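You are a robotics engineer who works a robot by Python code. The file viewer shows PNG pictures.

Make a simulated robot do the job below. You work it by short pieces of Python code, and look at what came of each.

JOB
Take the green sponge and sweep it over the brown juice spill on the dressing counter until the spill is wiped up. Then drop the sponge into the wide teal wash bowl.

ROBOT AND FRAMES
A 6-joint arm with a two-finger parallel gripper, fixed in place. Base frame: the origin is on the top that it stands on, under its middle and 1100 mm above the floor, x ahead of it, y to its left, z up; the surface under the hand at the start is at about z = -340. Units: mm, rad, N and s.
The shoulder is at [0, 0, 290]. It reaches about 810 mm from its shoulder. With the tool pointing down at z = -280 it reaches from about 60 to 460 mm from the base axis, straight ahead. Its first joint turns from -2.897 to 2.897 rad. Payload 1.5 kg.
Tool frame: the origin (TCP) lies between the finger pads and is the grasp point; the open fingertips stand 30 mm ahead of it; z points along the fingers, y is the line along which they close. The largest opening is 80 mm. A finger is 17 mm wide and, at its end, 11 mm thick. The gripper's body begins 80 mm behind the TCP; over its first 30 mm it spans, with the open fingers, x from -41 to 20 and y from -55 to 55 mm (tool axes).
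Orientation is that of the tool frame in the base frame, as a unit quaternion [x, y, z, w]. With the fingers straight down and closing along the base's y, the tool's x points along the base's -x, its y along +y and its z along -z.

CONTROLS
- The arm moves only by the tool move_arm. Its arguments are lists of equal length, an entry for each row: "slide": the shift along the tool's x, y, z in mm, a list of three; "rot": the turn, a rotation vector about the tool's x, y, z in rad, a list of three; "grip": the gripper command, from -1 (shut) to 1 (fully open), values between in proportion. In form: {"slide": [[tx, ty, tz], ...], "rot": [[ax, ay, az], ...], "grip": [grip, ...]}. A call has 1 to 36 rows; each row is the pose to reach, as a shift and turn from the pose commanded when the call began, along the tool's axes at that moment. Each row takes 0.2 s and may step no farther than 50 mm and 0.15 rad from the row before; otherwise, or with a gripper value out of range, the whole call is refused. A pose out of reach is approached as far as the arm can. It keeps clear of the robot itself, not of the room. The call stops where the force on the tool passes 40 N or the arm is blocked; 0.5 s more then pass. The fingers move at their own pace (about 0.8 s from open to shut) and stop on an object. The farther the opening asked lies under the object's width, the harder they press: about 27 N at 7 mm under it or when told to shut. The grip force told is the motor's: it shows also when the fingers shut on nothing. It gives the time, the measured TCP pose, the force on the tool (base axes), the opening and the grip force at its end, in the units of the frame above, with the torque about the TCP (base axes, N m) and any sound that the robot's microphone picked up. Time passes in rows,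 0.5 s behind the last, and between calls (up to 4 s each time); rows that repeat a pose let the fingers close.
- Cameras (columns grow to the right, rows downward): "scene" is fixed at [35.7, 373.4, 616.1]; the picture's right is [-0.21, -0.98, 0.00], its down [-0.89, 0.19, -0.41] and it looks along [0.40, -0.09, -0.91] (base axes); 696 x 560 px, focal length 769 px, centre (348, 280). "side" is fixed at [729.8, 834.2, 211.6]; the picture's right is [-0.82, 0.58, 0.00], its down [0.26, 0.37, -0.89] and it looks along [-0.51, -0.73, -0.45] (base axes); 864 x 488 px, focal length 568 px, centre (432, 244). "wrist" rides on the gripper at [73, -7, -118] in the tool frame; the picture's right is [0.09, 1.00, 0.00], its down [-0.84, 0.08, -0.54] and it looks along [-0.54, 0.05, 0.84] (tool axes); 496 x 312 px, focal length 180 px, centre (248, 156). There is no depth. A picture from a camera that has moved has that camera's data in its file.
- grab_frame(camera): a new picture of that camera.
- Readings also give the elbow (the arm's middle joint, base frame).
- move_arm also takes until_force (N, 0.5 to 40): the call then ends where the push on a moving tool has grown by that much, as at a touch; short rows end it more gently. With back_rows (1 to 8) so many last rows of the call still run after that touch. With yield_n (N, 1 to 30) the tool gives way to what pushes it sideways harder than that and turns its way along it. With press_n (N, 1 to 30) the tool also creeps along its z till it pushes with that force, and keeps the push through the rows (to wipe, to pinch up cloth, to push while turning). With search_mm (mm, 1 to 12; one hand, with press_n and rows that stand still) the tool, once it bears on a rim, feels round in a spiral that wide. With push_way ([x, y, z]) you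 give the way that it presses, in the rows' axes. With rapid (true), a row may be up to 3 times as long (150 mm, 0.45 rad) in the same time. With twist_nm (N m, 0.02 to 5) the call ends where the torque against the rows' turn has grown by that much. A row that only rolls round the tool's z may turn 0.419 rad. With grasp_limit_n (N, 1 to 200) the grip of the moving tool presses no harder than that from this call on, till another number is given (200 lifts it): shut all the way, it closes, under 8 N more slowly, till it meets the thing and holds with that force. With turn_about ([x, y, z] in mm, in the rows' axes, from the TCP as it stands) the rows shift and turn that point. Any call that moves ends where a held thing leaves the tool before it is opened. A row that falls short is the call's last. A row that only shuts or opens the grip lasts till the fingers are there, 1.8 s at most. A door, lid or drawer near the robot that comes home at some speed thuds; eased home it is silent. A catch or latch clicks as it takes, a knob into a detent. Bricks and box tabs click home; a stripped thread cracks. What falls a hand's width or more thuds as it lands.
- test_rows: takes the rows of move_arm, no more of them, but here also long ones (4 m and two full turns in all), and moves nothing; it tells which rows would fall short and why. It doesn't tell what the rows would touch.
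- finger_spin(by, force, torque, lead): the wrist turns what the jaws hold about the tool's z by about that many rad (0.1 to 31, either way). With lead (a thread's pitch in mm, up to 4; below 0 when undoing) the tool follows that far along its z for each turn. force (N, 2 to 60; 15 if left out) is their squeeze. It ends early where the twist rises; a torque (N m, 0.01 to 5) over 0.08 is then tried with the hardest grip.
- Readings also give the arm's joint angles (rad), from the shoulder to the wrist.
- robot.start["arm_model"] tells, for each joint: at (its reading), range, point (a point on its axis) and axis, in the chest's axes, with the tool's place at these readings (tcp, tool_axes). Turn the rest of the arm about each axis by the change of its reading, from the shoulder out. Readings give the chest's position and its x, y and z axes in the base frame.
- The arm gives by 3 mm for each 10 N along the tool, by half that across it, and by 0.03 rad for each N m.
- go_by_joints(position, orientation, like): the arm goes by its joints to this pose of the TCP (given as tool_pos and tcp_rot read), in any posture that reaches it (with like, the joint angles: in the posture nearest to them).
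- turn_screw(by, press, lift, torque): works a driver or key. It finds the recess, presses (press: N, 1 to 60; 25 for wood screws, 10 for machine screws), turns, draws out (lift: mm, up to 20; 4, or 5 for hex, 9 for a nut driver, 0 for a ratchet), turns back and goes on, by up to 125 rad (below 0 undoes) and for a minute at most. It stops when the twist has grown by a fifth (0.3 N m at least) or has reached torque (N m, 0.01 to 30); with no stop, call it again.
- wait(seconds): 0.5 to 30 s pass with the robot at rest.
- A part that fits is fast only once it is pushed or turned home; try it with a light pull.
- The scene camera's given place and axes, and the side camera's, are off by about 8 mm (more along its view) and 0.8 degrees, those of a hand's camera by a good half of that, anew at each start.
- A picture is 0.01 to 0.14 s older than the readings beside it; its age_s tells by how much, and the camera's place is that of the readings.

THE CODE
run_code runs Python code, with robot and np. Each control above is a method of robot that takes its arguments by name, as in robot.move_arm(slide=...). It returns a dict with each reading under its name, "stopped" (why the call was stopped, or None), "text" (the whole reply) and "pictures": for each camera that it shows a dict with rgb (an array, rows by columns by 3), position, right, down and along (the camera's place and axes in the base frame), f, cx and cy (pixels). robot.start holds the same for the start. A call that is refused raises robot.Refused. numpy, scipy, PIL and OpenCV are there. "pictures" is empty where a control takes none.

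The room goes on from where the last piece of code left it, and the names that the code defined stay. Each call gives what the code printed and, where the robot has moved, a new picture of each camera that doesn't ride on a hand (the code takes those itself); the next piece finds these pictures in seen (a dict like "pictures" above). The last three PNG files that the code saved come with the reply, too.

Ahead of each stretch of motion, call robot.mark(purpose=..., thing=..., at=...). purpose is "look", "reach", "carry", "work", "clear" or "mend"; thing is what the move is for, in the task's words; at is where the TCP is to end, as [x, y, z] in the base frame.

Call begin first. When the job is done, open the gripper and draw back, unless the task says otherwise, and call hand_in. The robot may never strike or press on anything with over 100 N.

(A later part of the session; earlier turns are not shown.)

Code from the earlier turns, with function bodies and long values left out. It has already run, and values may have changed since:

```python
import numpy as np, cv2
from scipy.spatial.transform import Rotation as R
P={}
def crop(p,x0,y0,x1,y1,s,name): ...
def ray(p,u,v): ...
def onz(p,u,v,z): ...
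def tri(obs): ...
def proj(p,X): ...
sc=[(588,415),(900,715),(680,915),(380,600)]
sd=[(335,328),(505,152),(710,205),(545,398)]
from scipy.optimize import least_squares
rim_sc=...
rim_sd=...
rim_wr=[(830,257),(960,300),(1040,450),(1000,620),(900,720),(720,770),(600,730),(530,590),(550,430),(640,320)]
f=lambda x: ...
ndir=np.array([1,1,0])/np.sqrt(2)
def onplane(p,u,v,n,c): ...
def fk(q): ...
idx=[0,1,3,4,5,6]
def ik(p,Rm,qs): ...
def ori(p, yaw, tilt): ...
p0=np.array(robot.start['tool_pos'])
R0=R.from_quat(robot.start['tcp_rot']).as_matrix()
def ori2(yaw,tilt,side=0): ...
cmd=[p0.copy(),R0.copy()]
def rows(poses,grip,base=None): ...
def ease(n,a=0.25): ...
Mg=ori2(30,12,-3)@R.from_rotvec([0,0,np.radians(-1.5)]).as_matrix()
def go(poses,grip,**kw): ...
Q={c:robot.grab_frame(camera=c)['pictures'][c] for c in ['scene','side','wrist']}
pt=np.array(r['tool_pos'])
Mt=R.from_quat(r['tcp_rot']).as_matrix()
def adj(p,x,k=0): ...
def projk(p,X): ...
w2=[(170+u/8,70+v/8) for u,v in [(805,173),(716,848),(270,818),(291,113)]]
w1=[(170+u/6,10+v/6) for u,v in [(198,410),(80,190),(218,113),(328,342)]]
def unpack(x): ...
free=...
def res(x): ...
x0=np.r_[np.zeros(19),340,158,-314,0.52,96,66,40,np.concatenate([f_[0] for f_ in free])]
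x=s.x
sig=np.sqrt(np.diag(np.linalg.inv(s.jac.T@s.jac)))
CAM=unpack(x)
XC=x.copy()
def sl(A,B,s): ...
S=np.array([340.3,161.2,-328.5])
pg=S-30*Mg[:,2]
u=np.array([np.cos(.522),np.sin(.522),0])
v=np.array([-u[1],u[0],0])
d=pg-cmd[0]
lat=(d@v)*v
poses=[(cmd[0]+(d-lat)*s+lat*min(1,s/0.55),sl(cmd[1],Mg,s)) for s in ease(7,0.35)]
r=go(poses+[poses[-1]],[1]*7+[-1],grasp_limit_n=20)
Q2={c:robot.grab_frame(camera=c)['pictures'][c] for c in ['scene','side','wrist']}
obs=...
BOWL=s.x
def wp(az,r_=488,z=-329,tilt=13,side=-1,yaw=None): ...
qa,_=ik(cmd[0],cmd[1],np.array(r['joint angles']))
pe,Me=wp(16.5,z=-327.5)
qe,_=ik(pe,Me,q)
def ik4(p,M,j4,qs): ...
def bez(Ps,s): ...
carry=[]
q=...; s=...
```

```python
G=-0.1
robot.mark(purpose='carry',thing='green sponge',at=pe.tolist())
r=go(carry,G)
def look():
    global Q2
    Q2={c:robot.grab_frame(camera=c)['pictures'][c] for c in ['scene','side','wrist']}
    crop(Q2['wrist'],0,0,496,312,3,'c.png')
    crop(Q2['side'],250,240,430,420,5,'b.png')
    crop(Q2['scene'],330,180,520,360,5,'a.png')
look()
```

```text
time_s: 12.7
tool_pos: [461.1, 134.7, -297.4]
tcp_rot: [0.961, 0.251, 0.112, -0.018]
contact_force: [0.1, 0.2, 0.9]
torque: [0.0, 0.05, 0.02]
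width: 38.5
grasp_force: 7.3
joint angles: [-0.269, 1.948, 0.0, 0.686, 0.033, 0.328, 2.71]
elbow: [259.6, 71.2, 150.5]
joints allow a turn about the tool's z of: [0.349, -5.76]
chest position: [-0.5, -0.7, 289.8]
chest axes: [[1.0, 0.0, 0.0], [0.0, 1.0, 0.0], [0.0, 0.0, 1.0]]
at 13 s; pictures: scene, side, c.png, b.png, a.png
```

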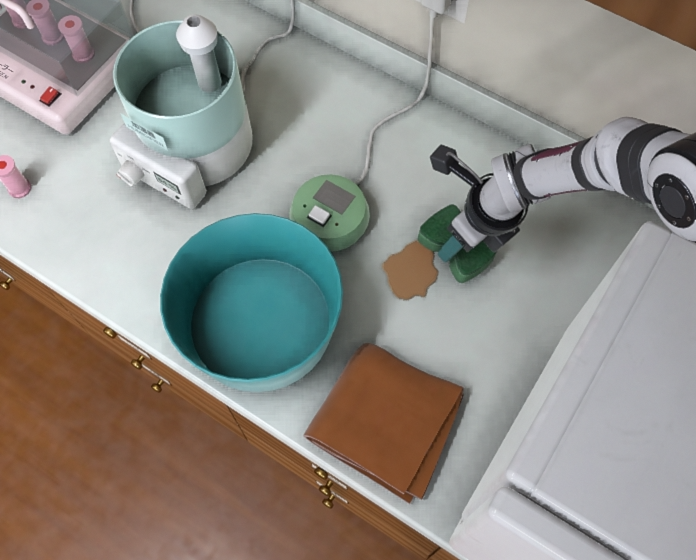

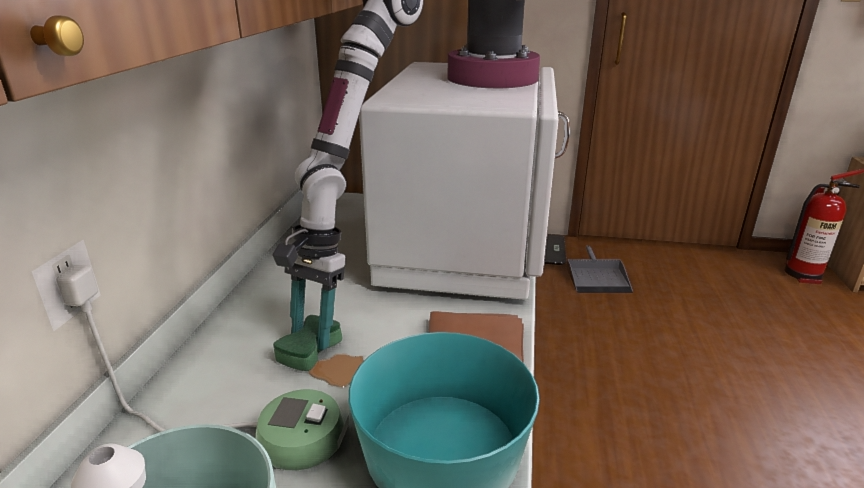

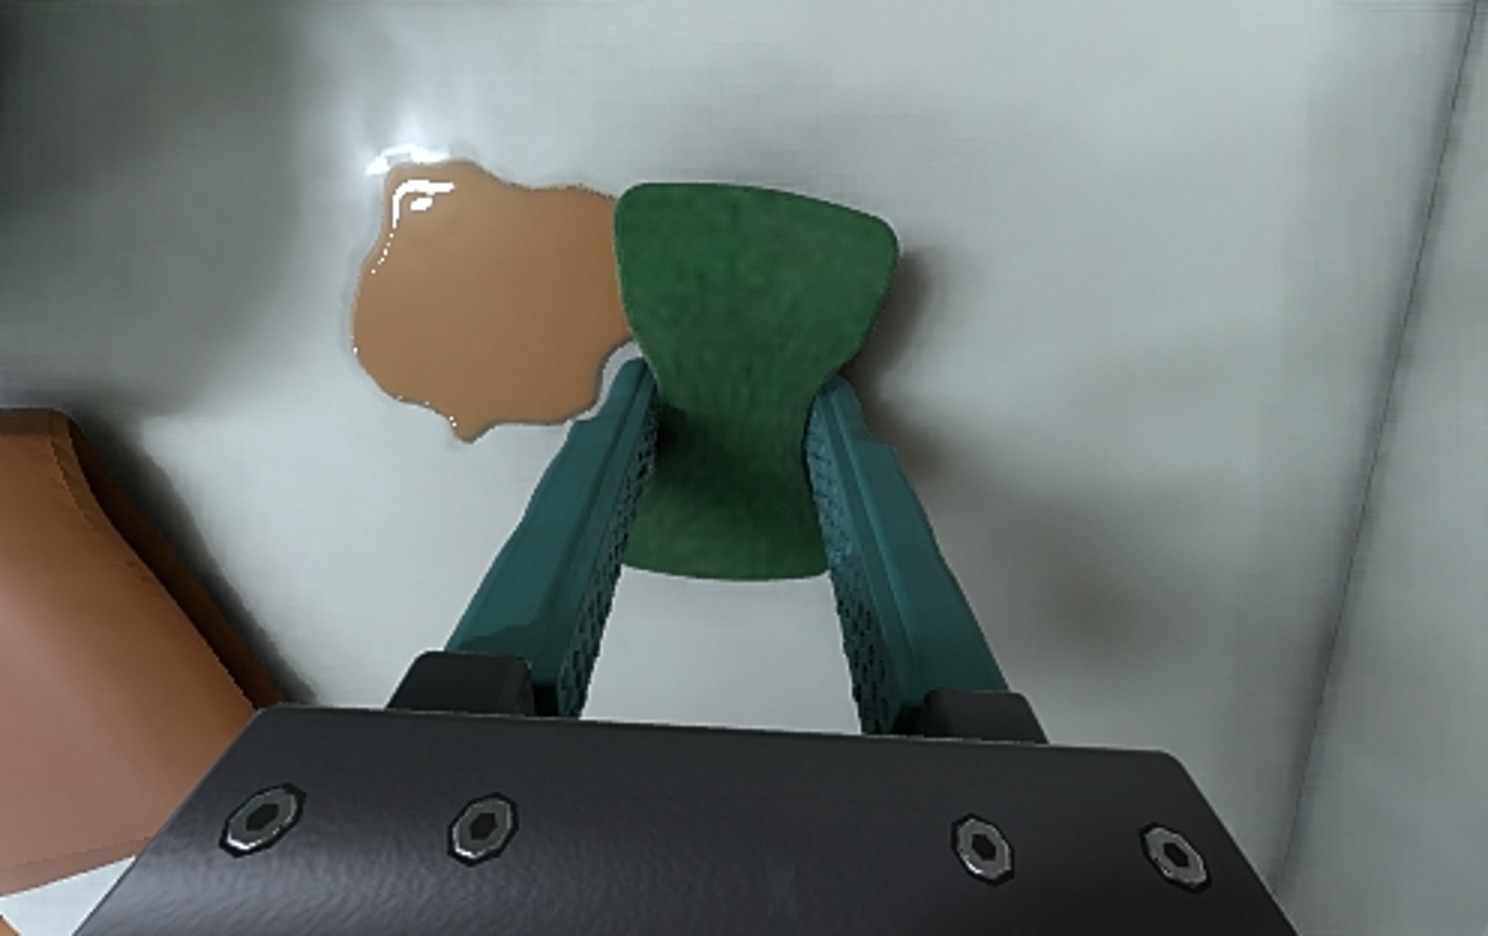

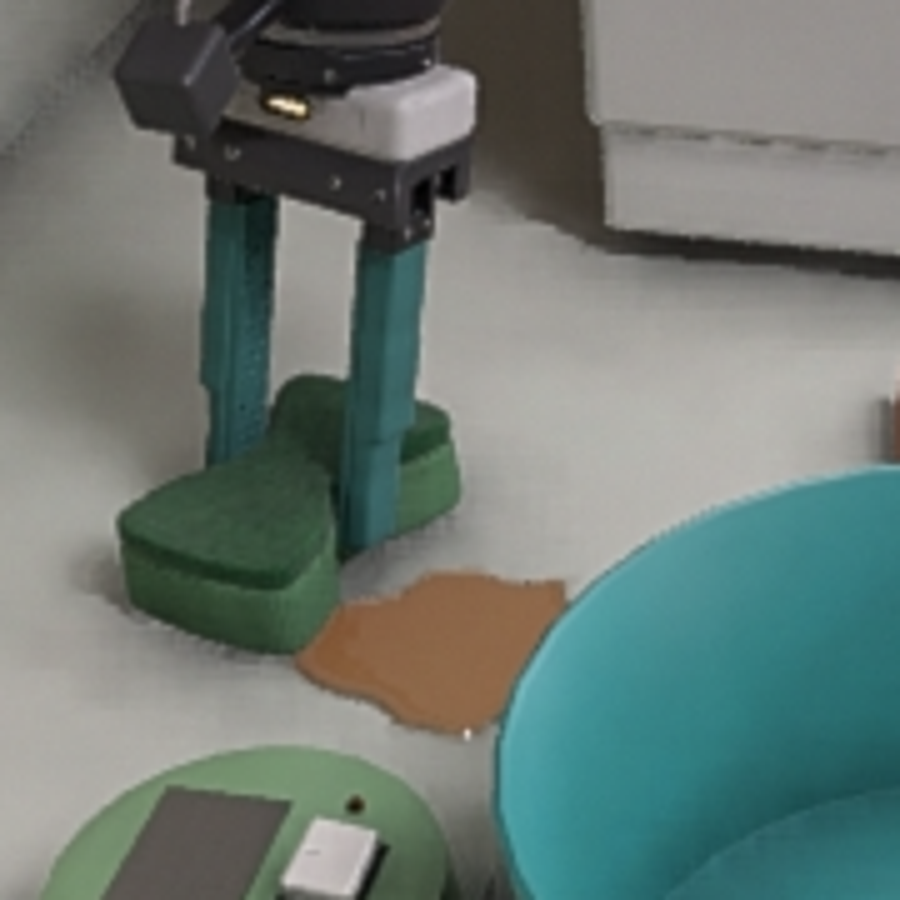

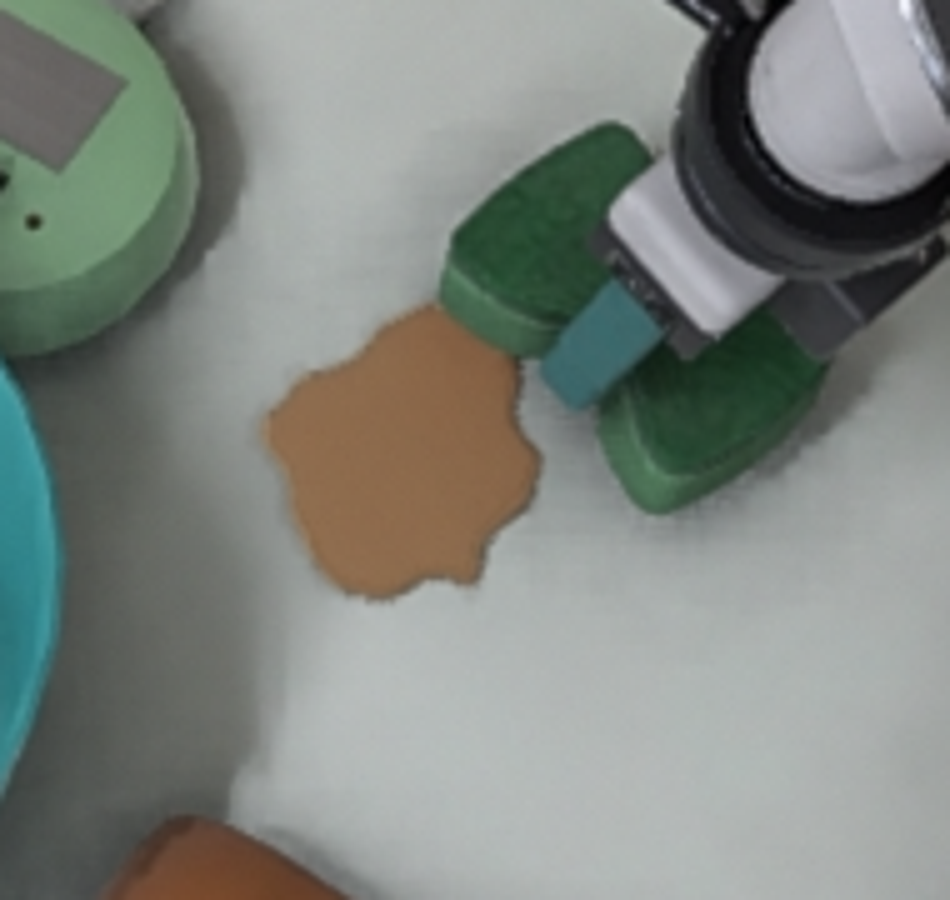

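```python
def spill(show=True):
    im=Q2['scene']['rgb'].astype(int);m=((im[...,0]-im[...,2])>18)&((im[...,0]-im[...,1])>8)
    m[:190]=0;m[335:]=0;m[:,:335]=0;m[:,500:]=0
    vv,uu=np.nonzero(m)
    if len(uu)==0: print('none');return
    X=np.array([onz(CAM['sc'],a+.5,b+.5,-339) for a,b in zip(uu,vv)])
    rr=np.hypot(X[:,0],X[:,1]);az=np.degrees(np.arctan2(X[:,1],X[:,0]))
    print(len(uu),'r',rr.min(),rr.max(),'az',az.min(),az.max());return X
X=spill()
cw=adj(Q2['wrist'],XC[12:18])
for uv,z in [((625,188),-308),((750,185),-308),((895,230),-308),((740,580),-308),((400,162),-339),((465,162),-339),((590,188),-339),((470,442),-339),((352,335),-339)]:
    X=onz(cw,uv[0]/3,uv[1]/3,z);print(X,np.hypot(*X[:2]).round(1),np.degrees(np.arctan2(X[1],X[0])).round(1))
print(robot.test_rows(**rows([wp(a,r_=492,z=-336) for a in (16.5,20,25,30)],G))['text'])
```

```text
2253 r 453.19325351346765 528.9571608472753 az 19.68568257037206 29.180748795856182
[ 495.82  183.75 -308.  ] 528.8 20.3
[ 511.65  161.88 -308.  ] 536.6 17.6
[ 522.81  129.79 -308.  ] 538.7 13.9
[ 428.84  108.33 -308.  ] 442.3 14.2
[ 469.05  240.22 -339.  ] 527.0 27.1
[ 478.42  226.71 -339.  ] 529.4 25.4
[ 491.34  197.4  -339.  ] 529.5 21.9
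[ 409.36  193.53 -339.  ] 452.8 25.3
[ 420.49  234.22 -339.  ] 481.3 29.1
every row is in reach
at 13 s; pictures: scene, side
```

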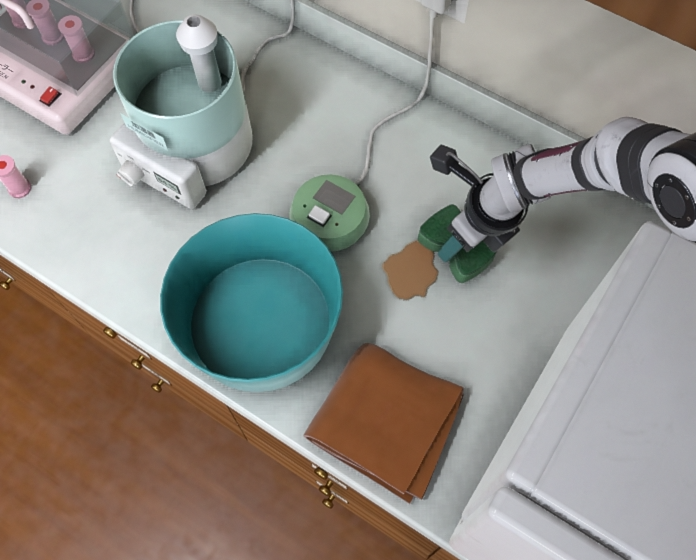

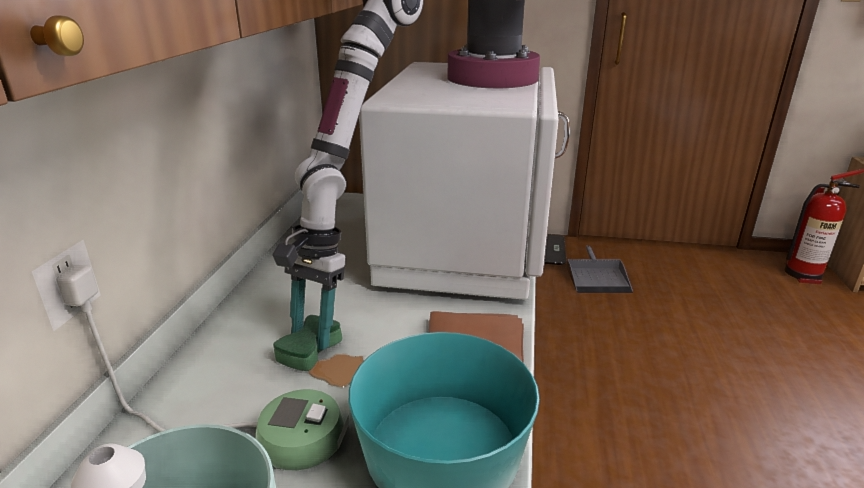

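```python
azs=list(16.5+13.2*ease(20,0.2))+list(29.7-13.2*ease(16,0.2))
poses=[wp(a,r_=488+3*min(1,(i+1)/3),z=-327.5) for i,a in enumerate(azs)]
robot.mark(purpose='work',thing='brown juice spill',at=poses[-1][0].tolist())
r=go(poses,G,press_n=4,push_way=(cmd[1].T@[0,0,-1.]).tolist())
look();X=spill()
```

```text
time_s: 20.3
tool_pos: [465.4, 136.9, -301.7]
tcp_rot: [0.961, 0.25, 0.114, -0.022]
contact_force: [-0.5, 2.6, 2.9]
torque: [0.08, 0.0, 0.0]
width: 38.5
grasp_force: 7.7
joint angles: [-0.267, 1.991, 0.0, 0.602, 0.031, 0.372, 2.693]
elbow: [251.1, 67.1, 137.7]
joints allow a turn about the tool's z of: [0.349, -5.76]
chest position: [-0.5, -0.7, 289.8]
chest axes: [[1.0, 0.0, 0.0], [0.0, 1.0, 0.0], [0.0, 0.0, 1.0]]
none
at 20 s; pictures: scene, side, c.png, b.png, a.png
```

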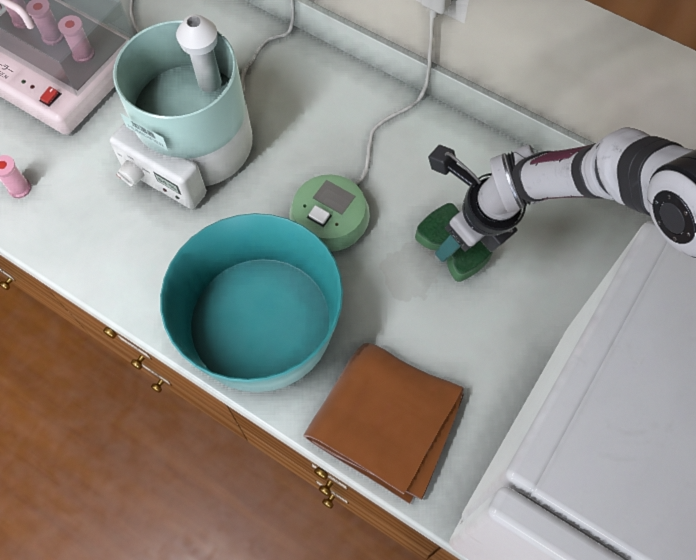

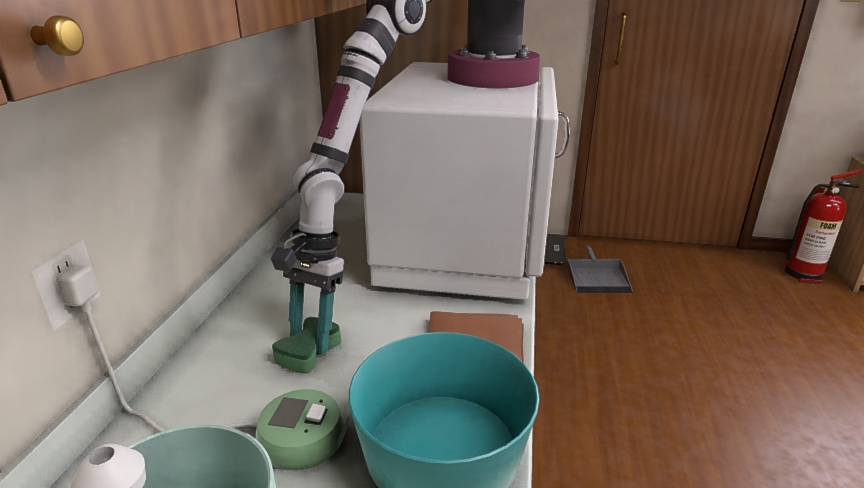

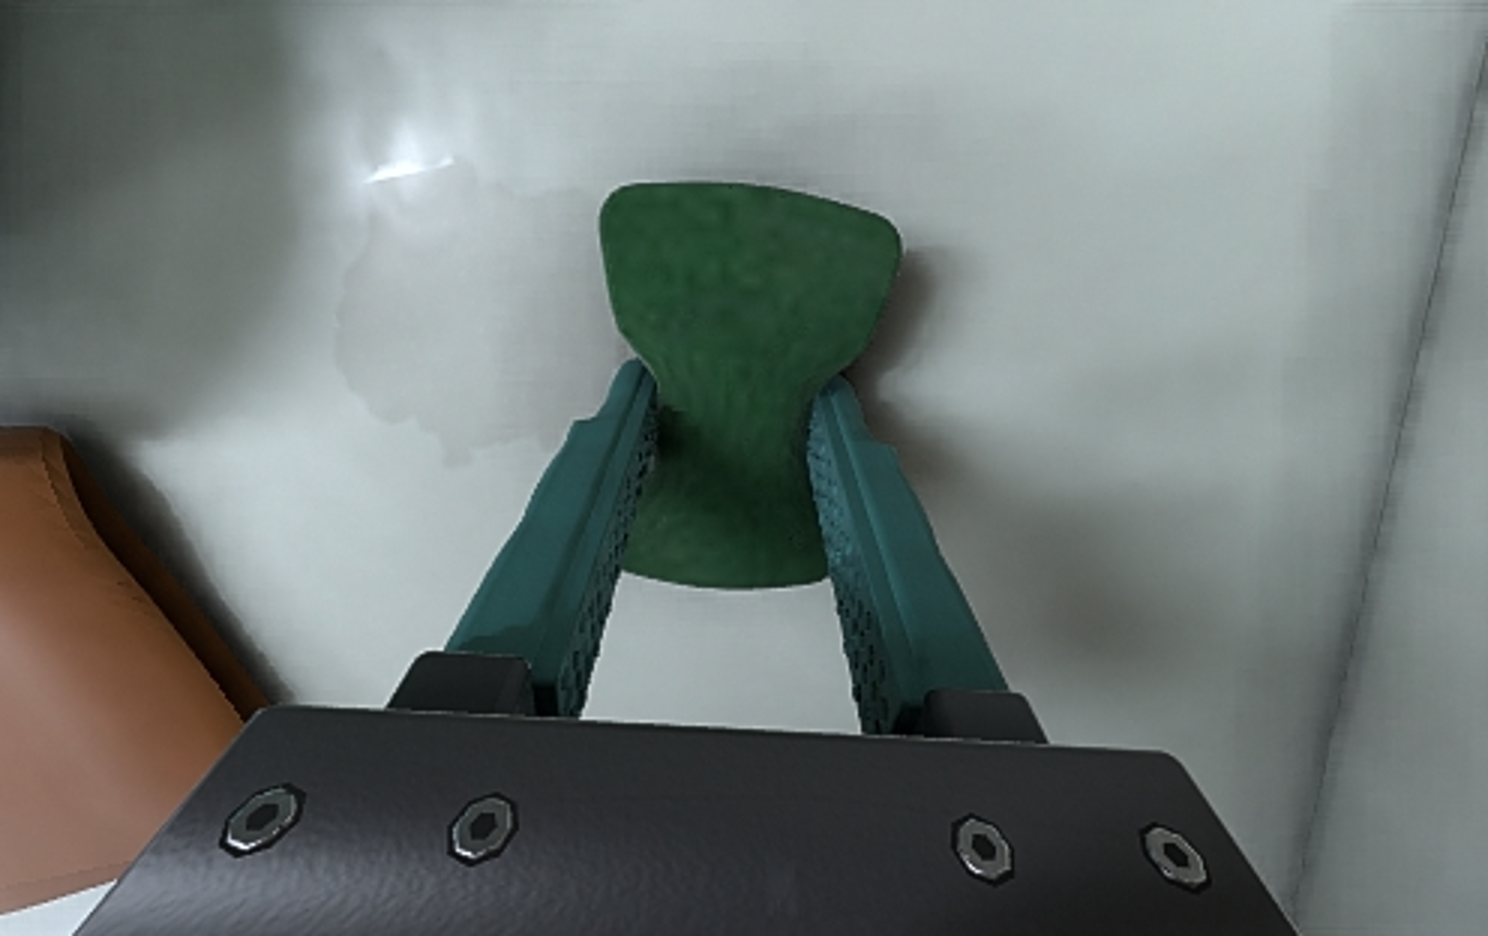

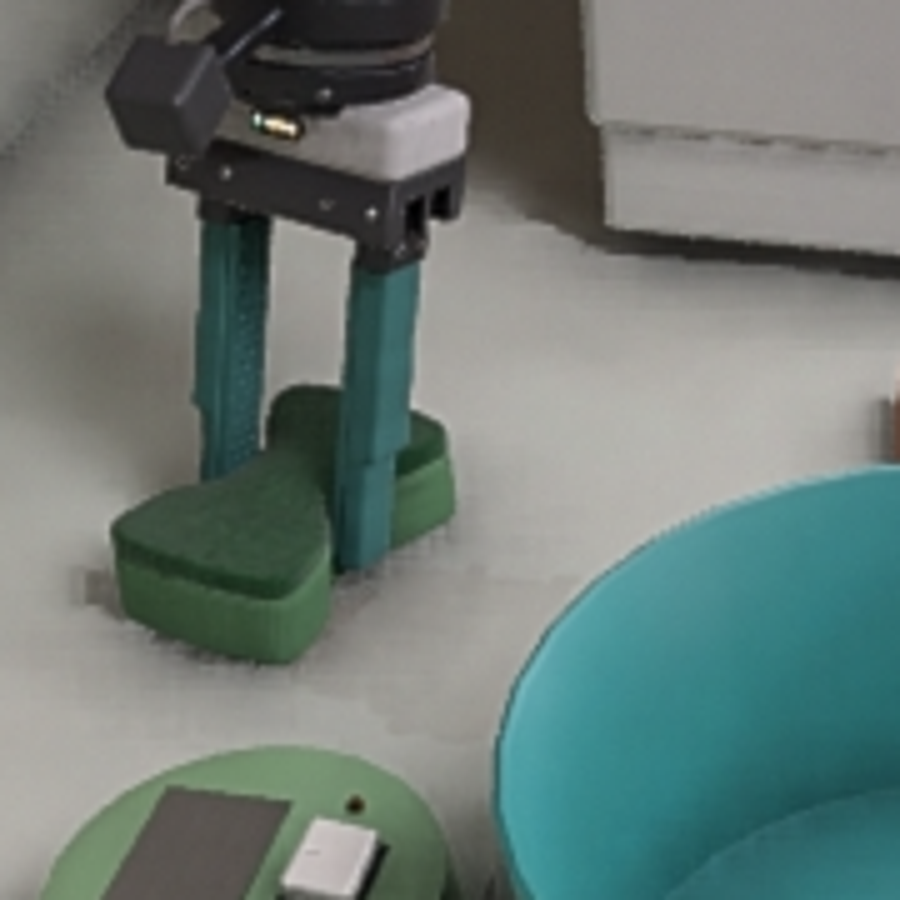

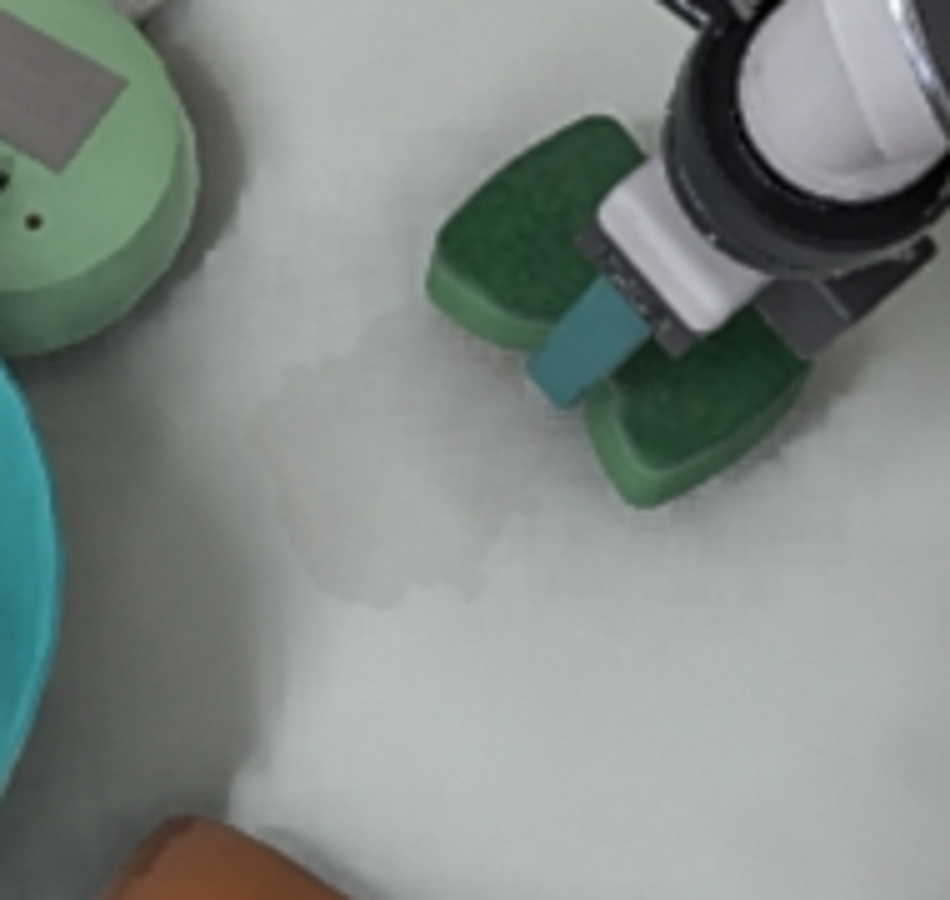

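```python
Qprev=Q2
zt=(cmd[0]+30*cmd[1][:,2])[2];print(zt)
cmd[0],cmd[1]=wp(16.5,r_=491,z=zt)
poses=[wp(a,r_=491,z=zt) for a in 16.5+13.2*ease(16,0.2)]
robot.mark(purpose='work',thing='brown juice spill',at=poses[-1][0].tolist())
r=go(poses,G,press_n=4,push_way=(cmd[1].T@[0,0,-1.]).tolist())
look();X=spill()
```

```text
-330.8907962073074
time_s: 23.9
tool_pos: [421.2, 237.1, -301.4]
tcp_rot: [0.939, 0.325, 0.111, -0.026]
contact_force: [0.7, -2.9, 3.2]
torque: [-0.11, -0.08, -0.03]
width: 38.6
grasp_force: 8.2
joint angles: [-0.51, 1.986, 0.0, 0.611, -0.056, 0.365, 2.859]
elbow: [232.8, 127.8, 141.3]
joints allow a turn about the tool's z of: [0.175, -5.76]
chest position: [-0.5, -0.7, 289.8]
chest axes: [[1.0, 0.0, 0.0001], [0.0, 1.0, 0.0], [-0.0001, 0.0, 1.0]]
644 r 518.561644995465 547.2246399682574 az 5.547147547778324 14.300079287216903
at 24 s; pictures: scene, side, c.png, b.png, a.png
```

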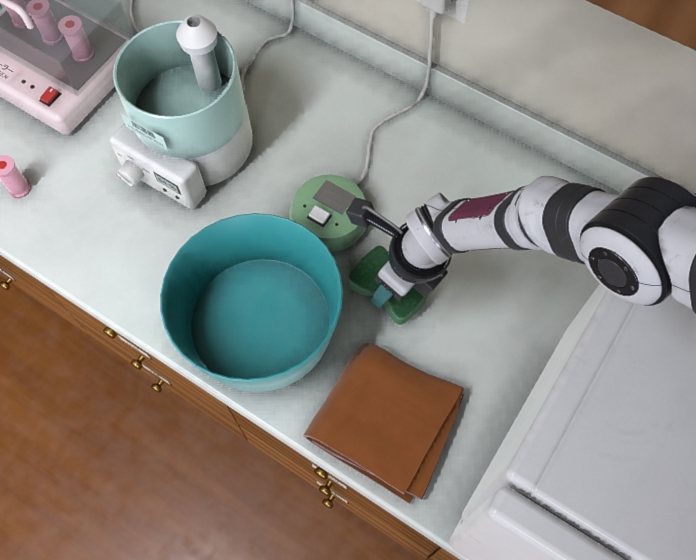

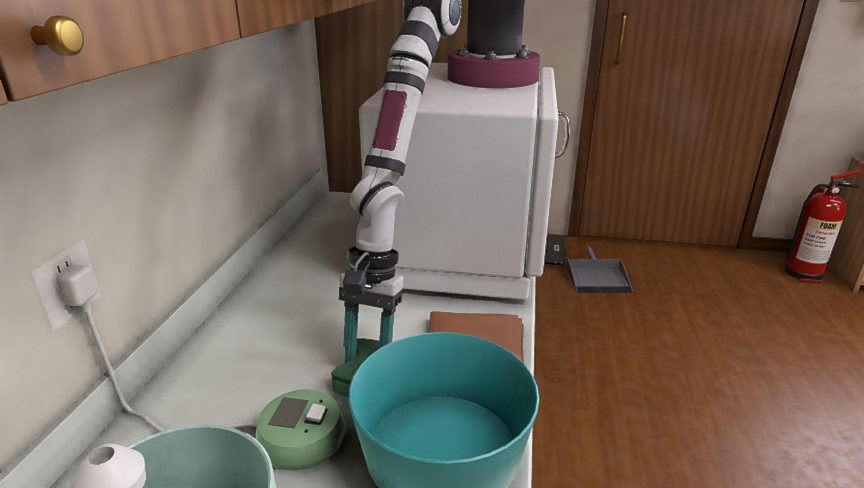

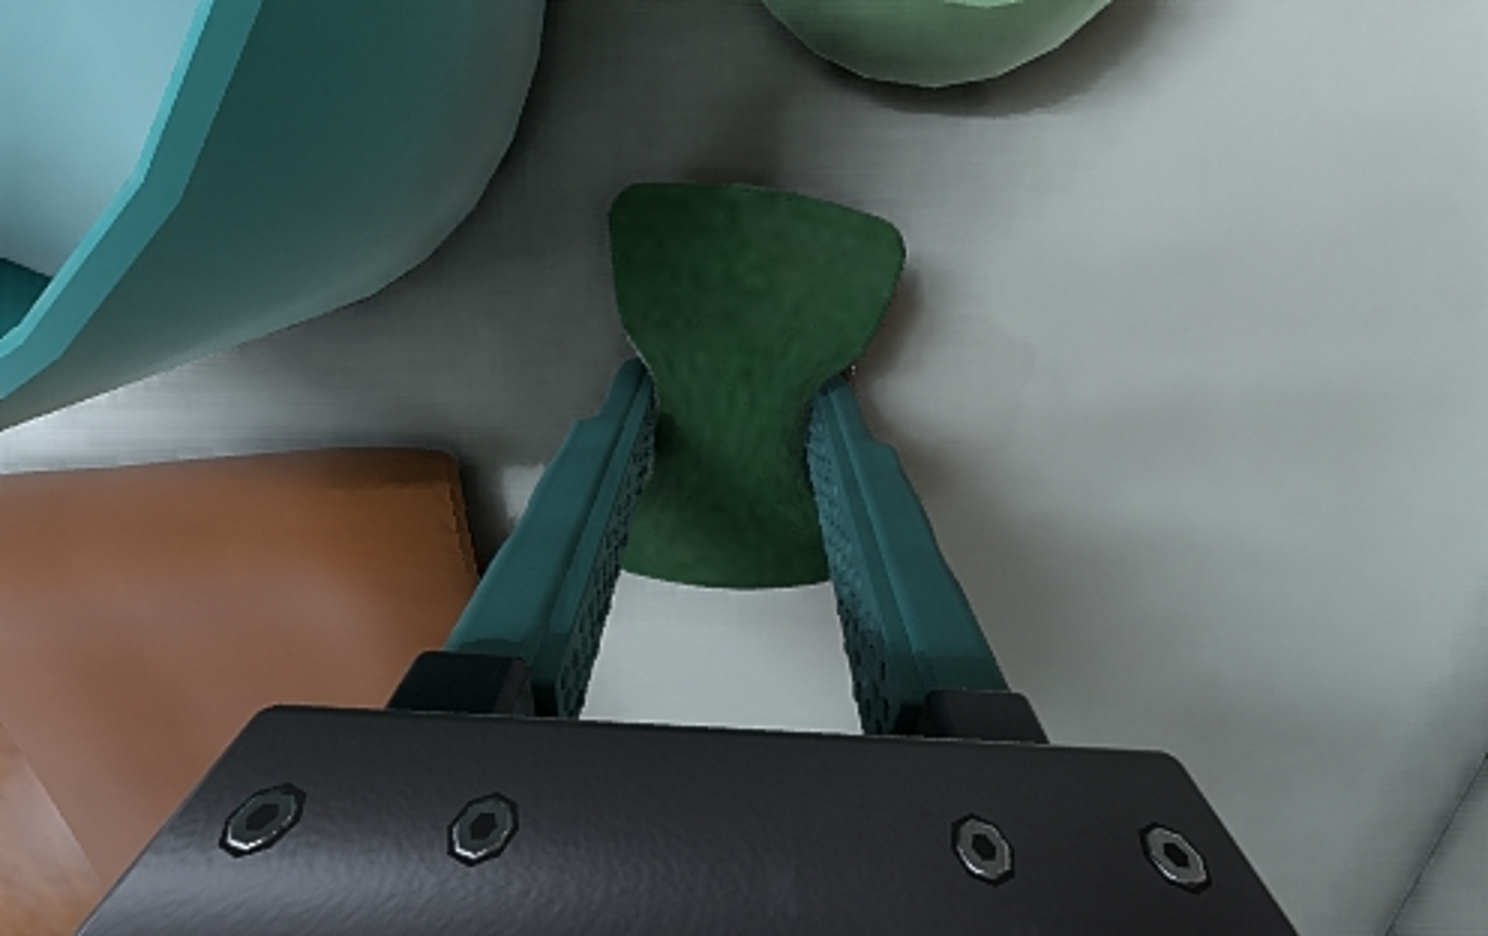

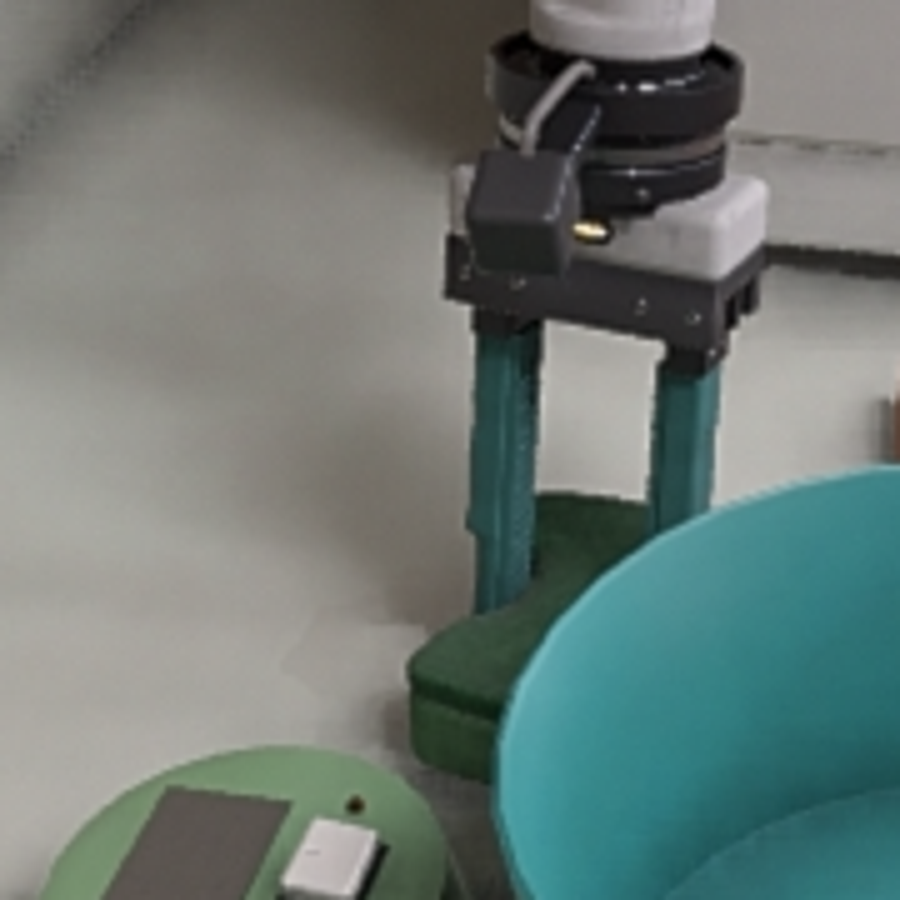

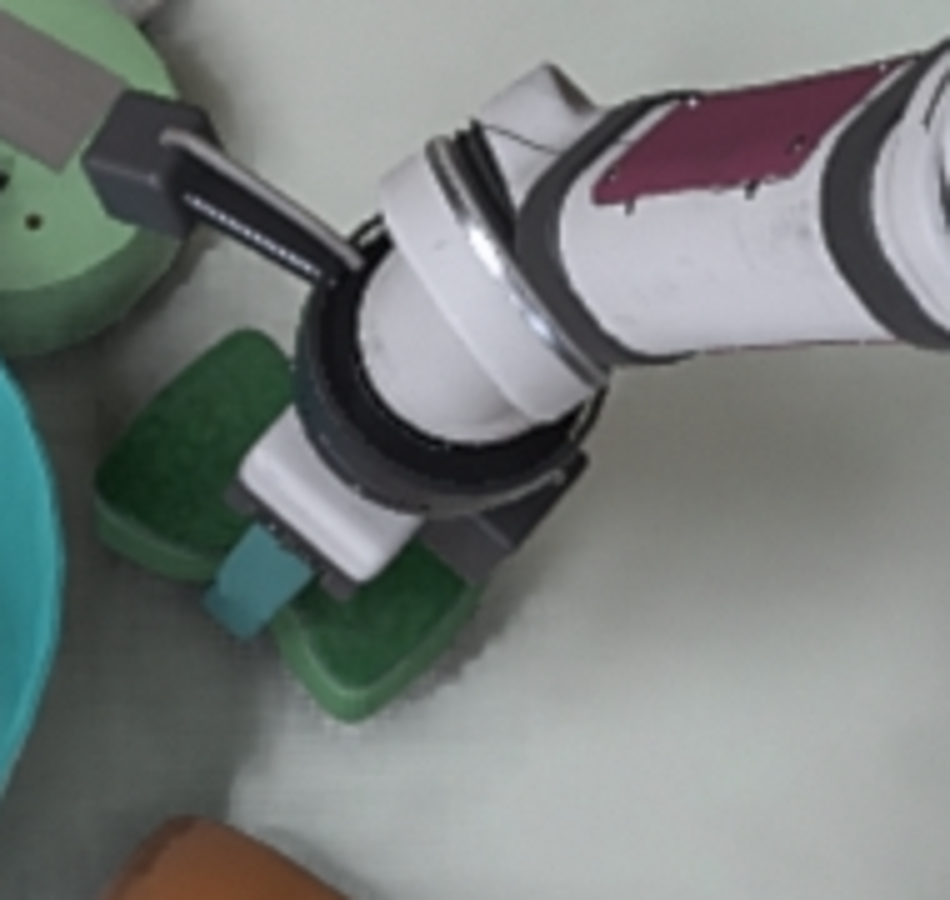

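```python
zt=(cmd[0]+30*cmd[1][:,2])[2]-0.5
cmd[0],cmd[1]=wp(29.7,r_=491,z=zt)
t0=cmd[0]+30*cmd[1][:,2]
M1=ori2(52,22,-1);t1=np.array([408,398,-205.])
M2=ori2(53,28,-1);t2=np.array([408,408,-280.])
up=[]
for s in ease(16,0.25):
    t=bez([t0,t0+[0,-18,90],t0+[0,-15,175],[415,320,-175],t1],s);M=sl(cmd[1],M1,s*s*(3-2*s));up.append((t-30*M[:,2],M))
dn=[]
for s in ease(7,0.35):
    t=bez([t1,t1+[0,10,-25],t2],s);M=sl(M1,M2,s);dn.append((t-30*M[:,2],M))
Mrel=ori2(0,13,-1).T
SP=np.array([Mrel@[a,b,c] for a in np.linspace(-50,50,5) for b in (-34,0,34) for c in (-13,4,20)])+[0,0,30]
BD=np.array([[a,b,c] for a in(-41,20) for b in(-55,0,55) for c in(-80,-110)]+[[a,b,c] for a in(-9,9) for b in(-55,55) for c in(-60,-30,0,30)])
def rimd(X): return np.hypot(np.hypot(*(X[:,:2]-BOWL[:2]).T)-BOWL[3],X[:,2]-BOWL[2]).min()
q=np.array(r['joint angles']);ok=True
for p,M in up+dn:
    q,e=ik(p,M,q);a,b=rimd(p+SP@M.T),rimd(p+BD@M.T);print(p,q,round(e,1),round(a),round(b));ok&=(a>14 and b>14 and e<1)
t=robot.test_rows(**rows(up+dn,G))['text'];print(t,ok)
if ok and 'every row is in reach' in t:
    robot.mark(purpose='carry',thing='green sponge',at=dn[-1][0].tolist())
    r=go(up,G);look()
```

```text
[ 420.87  238.73 -297.96] [-0.51  1.96  0.    0.65 -0.03  0.35  2.84] 0.0 67 31
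[ 420.86  236.66 -286.61] [-0.5   1.89  0.    0.76  0.    0.3   2.83] 0.0 56 33
[ 420.78  233.89 -268.21] [-0.5   1.8   0.    0.91  0.06  0.24  2.8 ] 0.0 39 32
[ 420.5   231.76 -243.82] [-0.49  1.7   0.    1.06  0.16  0.17  2.71] 0.0 20 29
[ 419.89  232.28 -218.79] [-0.49  1.6   0.    1.19  0.33  0.13  2.54] 0.0 14 25
[ 418.91  236.38 -197.32] [-0.49  1.52  0.    1.28  0.56  0.1   2.3 ] 0.0 9 26
[ 417.54  244.33 -180.01] [-0.5   1.47  0.    1.34  0.82  0.09  2.03] 0.0 22 36
[ 415.78  256.23 -167.21] [-0.52  1.43  0.    1.37  1.04  0.09  1.81] 0.0 34 45
[ 413.65  271.94 -159.07] [-0.55  1.41  0.    1.38  1.16  0.09  1.69] 0.0 41 50
[ 411.22  291.17 -155.51] [-0.58  1.42  0.    1.36  1.15  0.09  1.7 ] 0.0 42 54
[ 408.58  313.4  -156.21] [-0.62  1.43  0.    1.31  1.01  0.1   1.85] 0.0 40 59
[ 405.82  337.94 -160.63] [-0.67  1.47  0.    1.23  0.73  0.11  2.16] 0.0 32 50
[ 403.46  360.43 -166.93] [-0.71  1.52  0.    1.14  0.44  0.14  2.45] 0.0 25 46
[ 401.85  376.71 -172.44] [-0.73  1.56  0.    1.05  0.27  0.18  2.63] 0.0 28 49
[ 400.95  386.37 -176.01] [-0.75  1.59  0.    1.    0.18  0.21  2.71] 0.0 33 54
[ 400.67  389.47 -177.19] [-0.76  1.6   0.    0.98  0.16  0.22  2.74] 0.0 35 55
[ 400.59  390.27 -179.65] [-0.76  1.61  0.    0.97  0.17  0.21  2.73] 0.0 35 54
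[ 400.37  392.36 -187.45] [-0.76  1.64  0.    0.94  0.21  0.2   2.7 ] 0.0 36 52
[ 400.04  394.86 -201.37] [-0.76  1.69  0.    0.88  0.27  0.17  2.65] 0.0 37 51
[ 399.69  396.5  -218.21] [-0.76  1.76  0.    0.81  0.34  0.16  2.58] 0.0 34 47
[ 399.37  397.18 -236.53] [-0.76  1.85  0.    0.7   0.38  0.16  2.54] 0.0 38 43
[ 399.17  397.15 -249.24] [-0.76  1.91  0.    0.61  0.37  0.17  2.54] 0.0 45 37
[ 399.11  397.07 -253.52] [-0.76  1.94  0.    0.58  0.36  0.18  2.55] 0.0 48 35
every row is in reach False
at 24 s; pictures: scene, side
```

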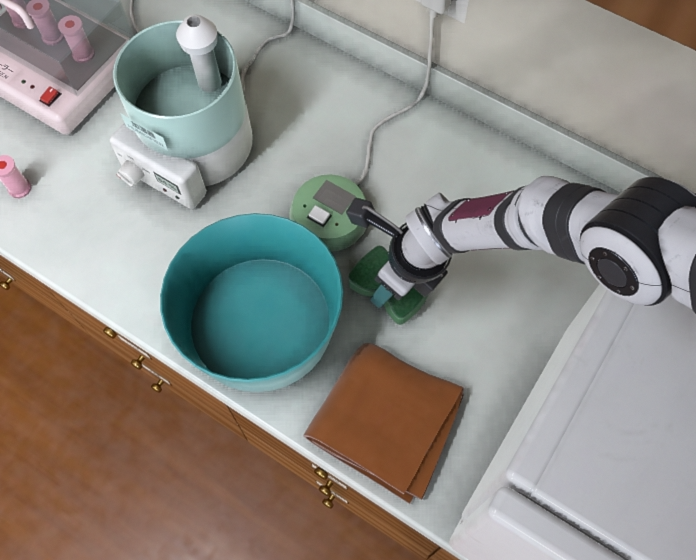

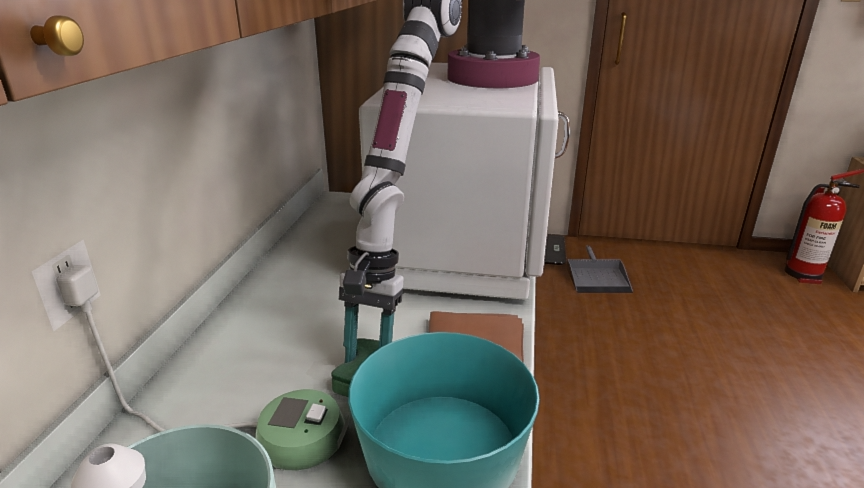

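```python
up=[]
for s in ease(16,0.25):
    t=bez([t0,t0+[0,-22,90],t0+[0,-28,180],[415,315,-172],t1],s)
    h=np.clip((t[1]-t0[1])/(t1[1]-t0[1]),0,1);M=sl(cmd[1],M1,h);up.append((t-30*M[:,2],M))
q=np.array(r['joint angles']);ok=True
for p,M in up+dn:
    q,e=ik(p,M,q);a,b=rimd(p+SP@M.T),rimd(p+BD@M.T);print(p,q,round(e,1),round(a),round(b));ok&=(a>14 and b>14 and e<1 and q[6]<2.95)
t=robot.test_rows(**rows(up+dn,G))['text'];print(t,ok)
if ok and 'every row is in reach' in t:
    robot.mark(purpose='carry',thing='green sponge',at=dn[-1][0].tolist())
    r=go(up,G);look()
```

```text
[ 420.87  238.55 -297.96] [-0.51  1.96  0.    0.65 -0.03  0.35  2.84] 0.0 67 32
[ 420.87  235.95 -286.55] [-0.5   1.89  0.    0.77  0.    0.3   2.83] 0.0 57 33
[ 420.84  232.28 -267.95] [-0.49  1.8   0.    0.91  0.04  0.24  2.81] 0.0 40 33
[ 420.68  228.94 -243.11] [-0.49  1.69  0.    1.06  0.09  0.19  2.78] 0.0 23 31
[ 420.25  228.31 -217.4 ] [-0.49  1.6   0.    1.18  0.12  0.16  2.76] 0.0 20 28
[ 419.49  231.65 -195.23] [-0.49  1.52  0.    1.26  0.12  0.16  2.78] 0.0 17 30
[ 418.34  239.32 -177.26] [-0.51  1.47  0.    1.3   0.08  0.17  2.83] 0.0 23 39
[ 416.62  251.11 -164.04] [-0.53  1.43  0.    1.33  0.1   0.17  2.81] 0.0 35 49
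[ 414.47  267.12 -155.71] [-0.56  1.41  0.    1.34  0.12  0.16  2.79] 0.0 44 53
[ 411.94  287.02 -152.23] [-0.6   1.41  0.    1.32  0.15  0.16  2.77] 0.0 47 57
[ 409.14  310.2  -153.32] [-0.64  1.43  0.    1.28  0.17  0.16  2.75] 0.0 45 62
[ 406.2   335.87 -158.45] [-0.68  1.47  0.    1.2   0.19  0.17  2.74] 0.0 36 53
[ 403.67  359.35 -165.59] [-0.71  1.52  0.    1.12  0.18  0.18  2.73] 0.0 28 46
[ 401.94  376.27 -171.82] [-0.74  1.56  0.    1.04  0.17  0.2   2.73] 0.0 28 49
[ 400.97  386.28 -175.85] [-0.75  1.59  0.    0.99  0.16  0.21  2.74] 0.0 33 53
[ 400.67  389.47 -177.19] [-0.76  1.6   0.    0.98  0.16  0.22  2.74] 0.0 35 55
[ 400.59  390.27 -179.65] [-0.76  1.61  0.    0.97  0.17  0.21  2.73] 0.0 35 54
[ 400.37  392.36 -187.45] [-0.76  1.64  0.    0.94  0.21  0.2   2.7 ] 0.0 36 52
[ 400.04  394.86 -201.37] [-0.76  1.69  0.    0.88  0.27  0.17  2.65] 0.0 37 51
[ 399.69  396.5  -218.21] [-0.76  1.76  0.    0.81  0.34  0.16  2.58] 0.0 34 47
[ 399.37  397.18 -236.53] [-0.76  1.85  0.    0.7   0.38  0.16  2.54] 0.0 38 43
[ 399.17  397.15 -249.24] [-0.76  1.91  0.    0.61  0.37  0.17  2.54] 0.0 45 37
[ 399.11  397.07 -253.52] [-0.76  1.94  0.    0.58  0.36  0.18  2.55] 0.0 48 35
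every row is in reach True
time_s: 27.5
tool_pos: [400.0, 388.3, -178.2]
tcp_rot: [0.883, 0.429, 0.175, -0.075]
contact_force: [-0.5, -0.1, -0.1]
torque: [-0.01, -0.01, -0.01]
width: 38.3
grasp_force: 7.5
joint angles: [-0.756, 1.6, 0.0, 0.979, 0.154, 0.215, 2.745]
elbow: [216.5, 203.3, 251.9]
joints allow a turn about the tool's z of: [0.349, -5.76]
chest position: [-0.5, -0.7, 289.8]
chest axes: [[1.0, 0.0, 0.0], [0.0, 1.0, 0.0], [0.0, 0.0, 1.0]]
at 28 s; pictures: scene, side, c.png, b.png, a.png
```

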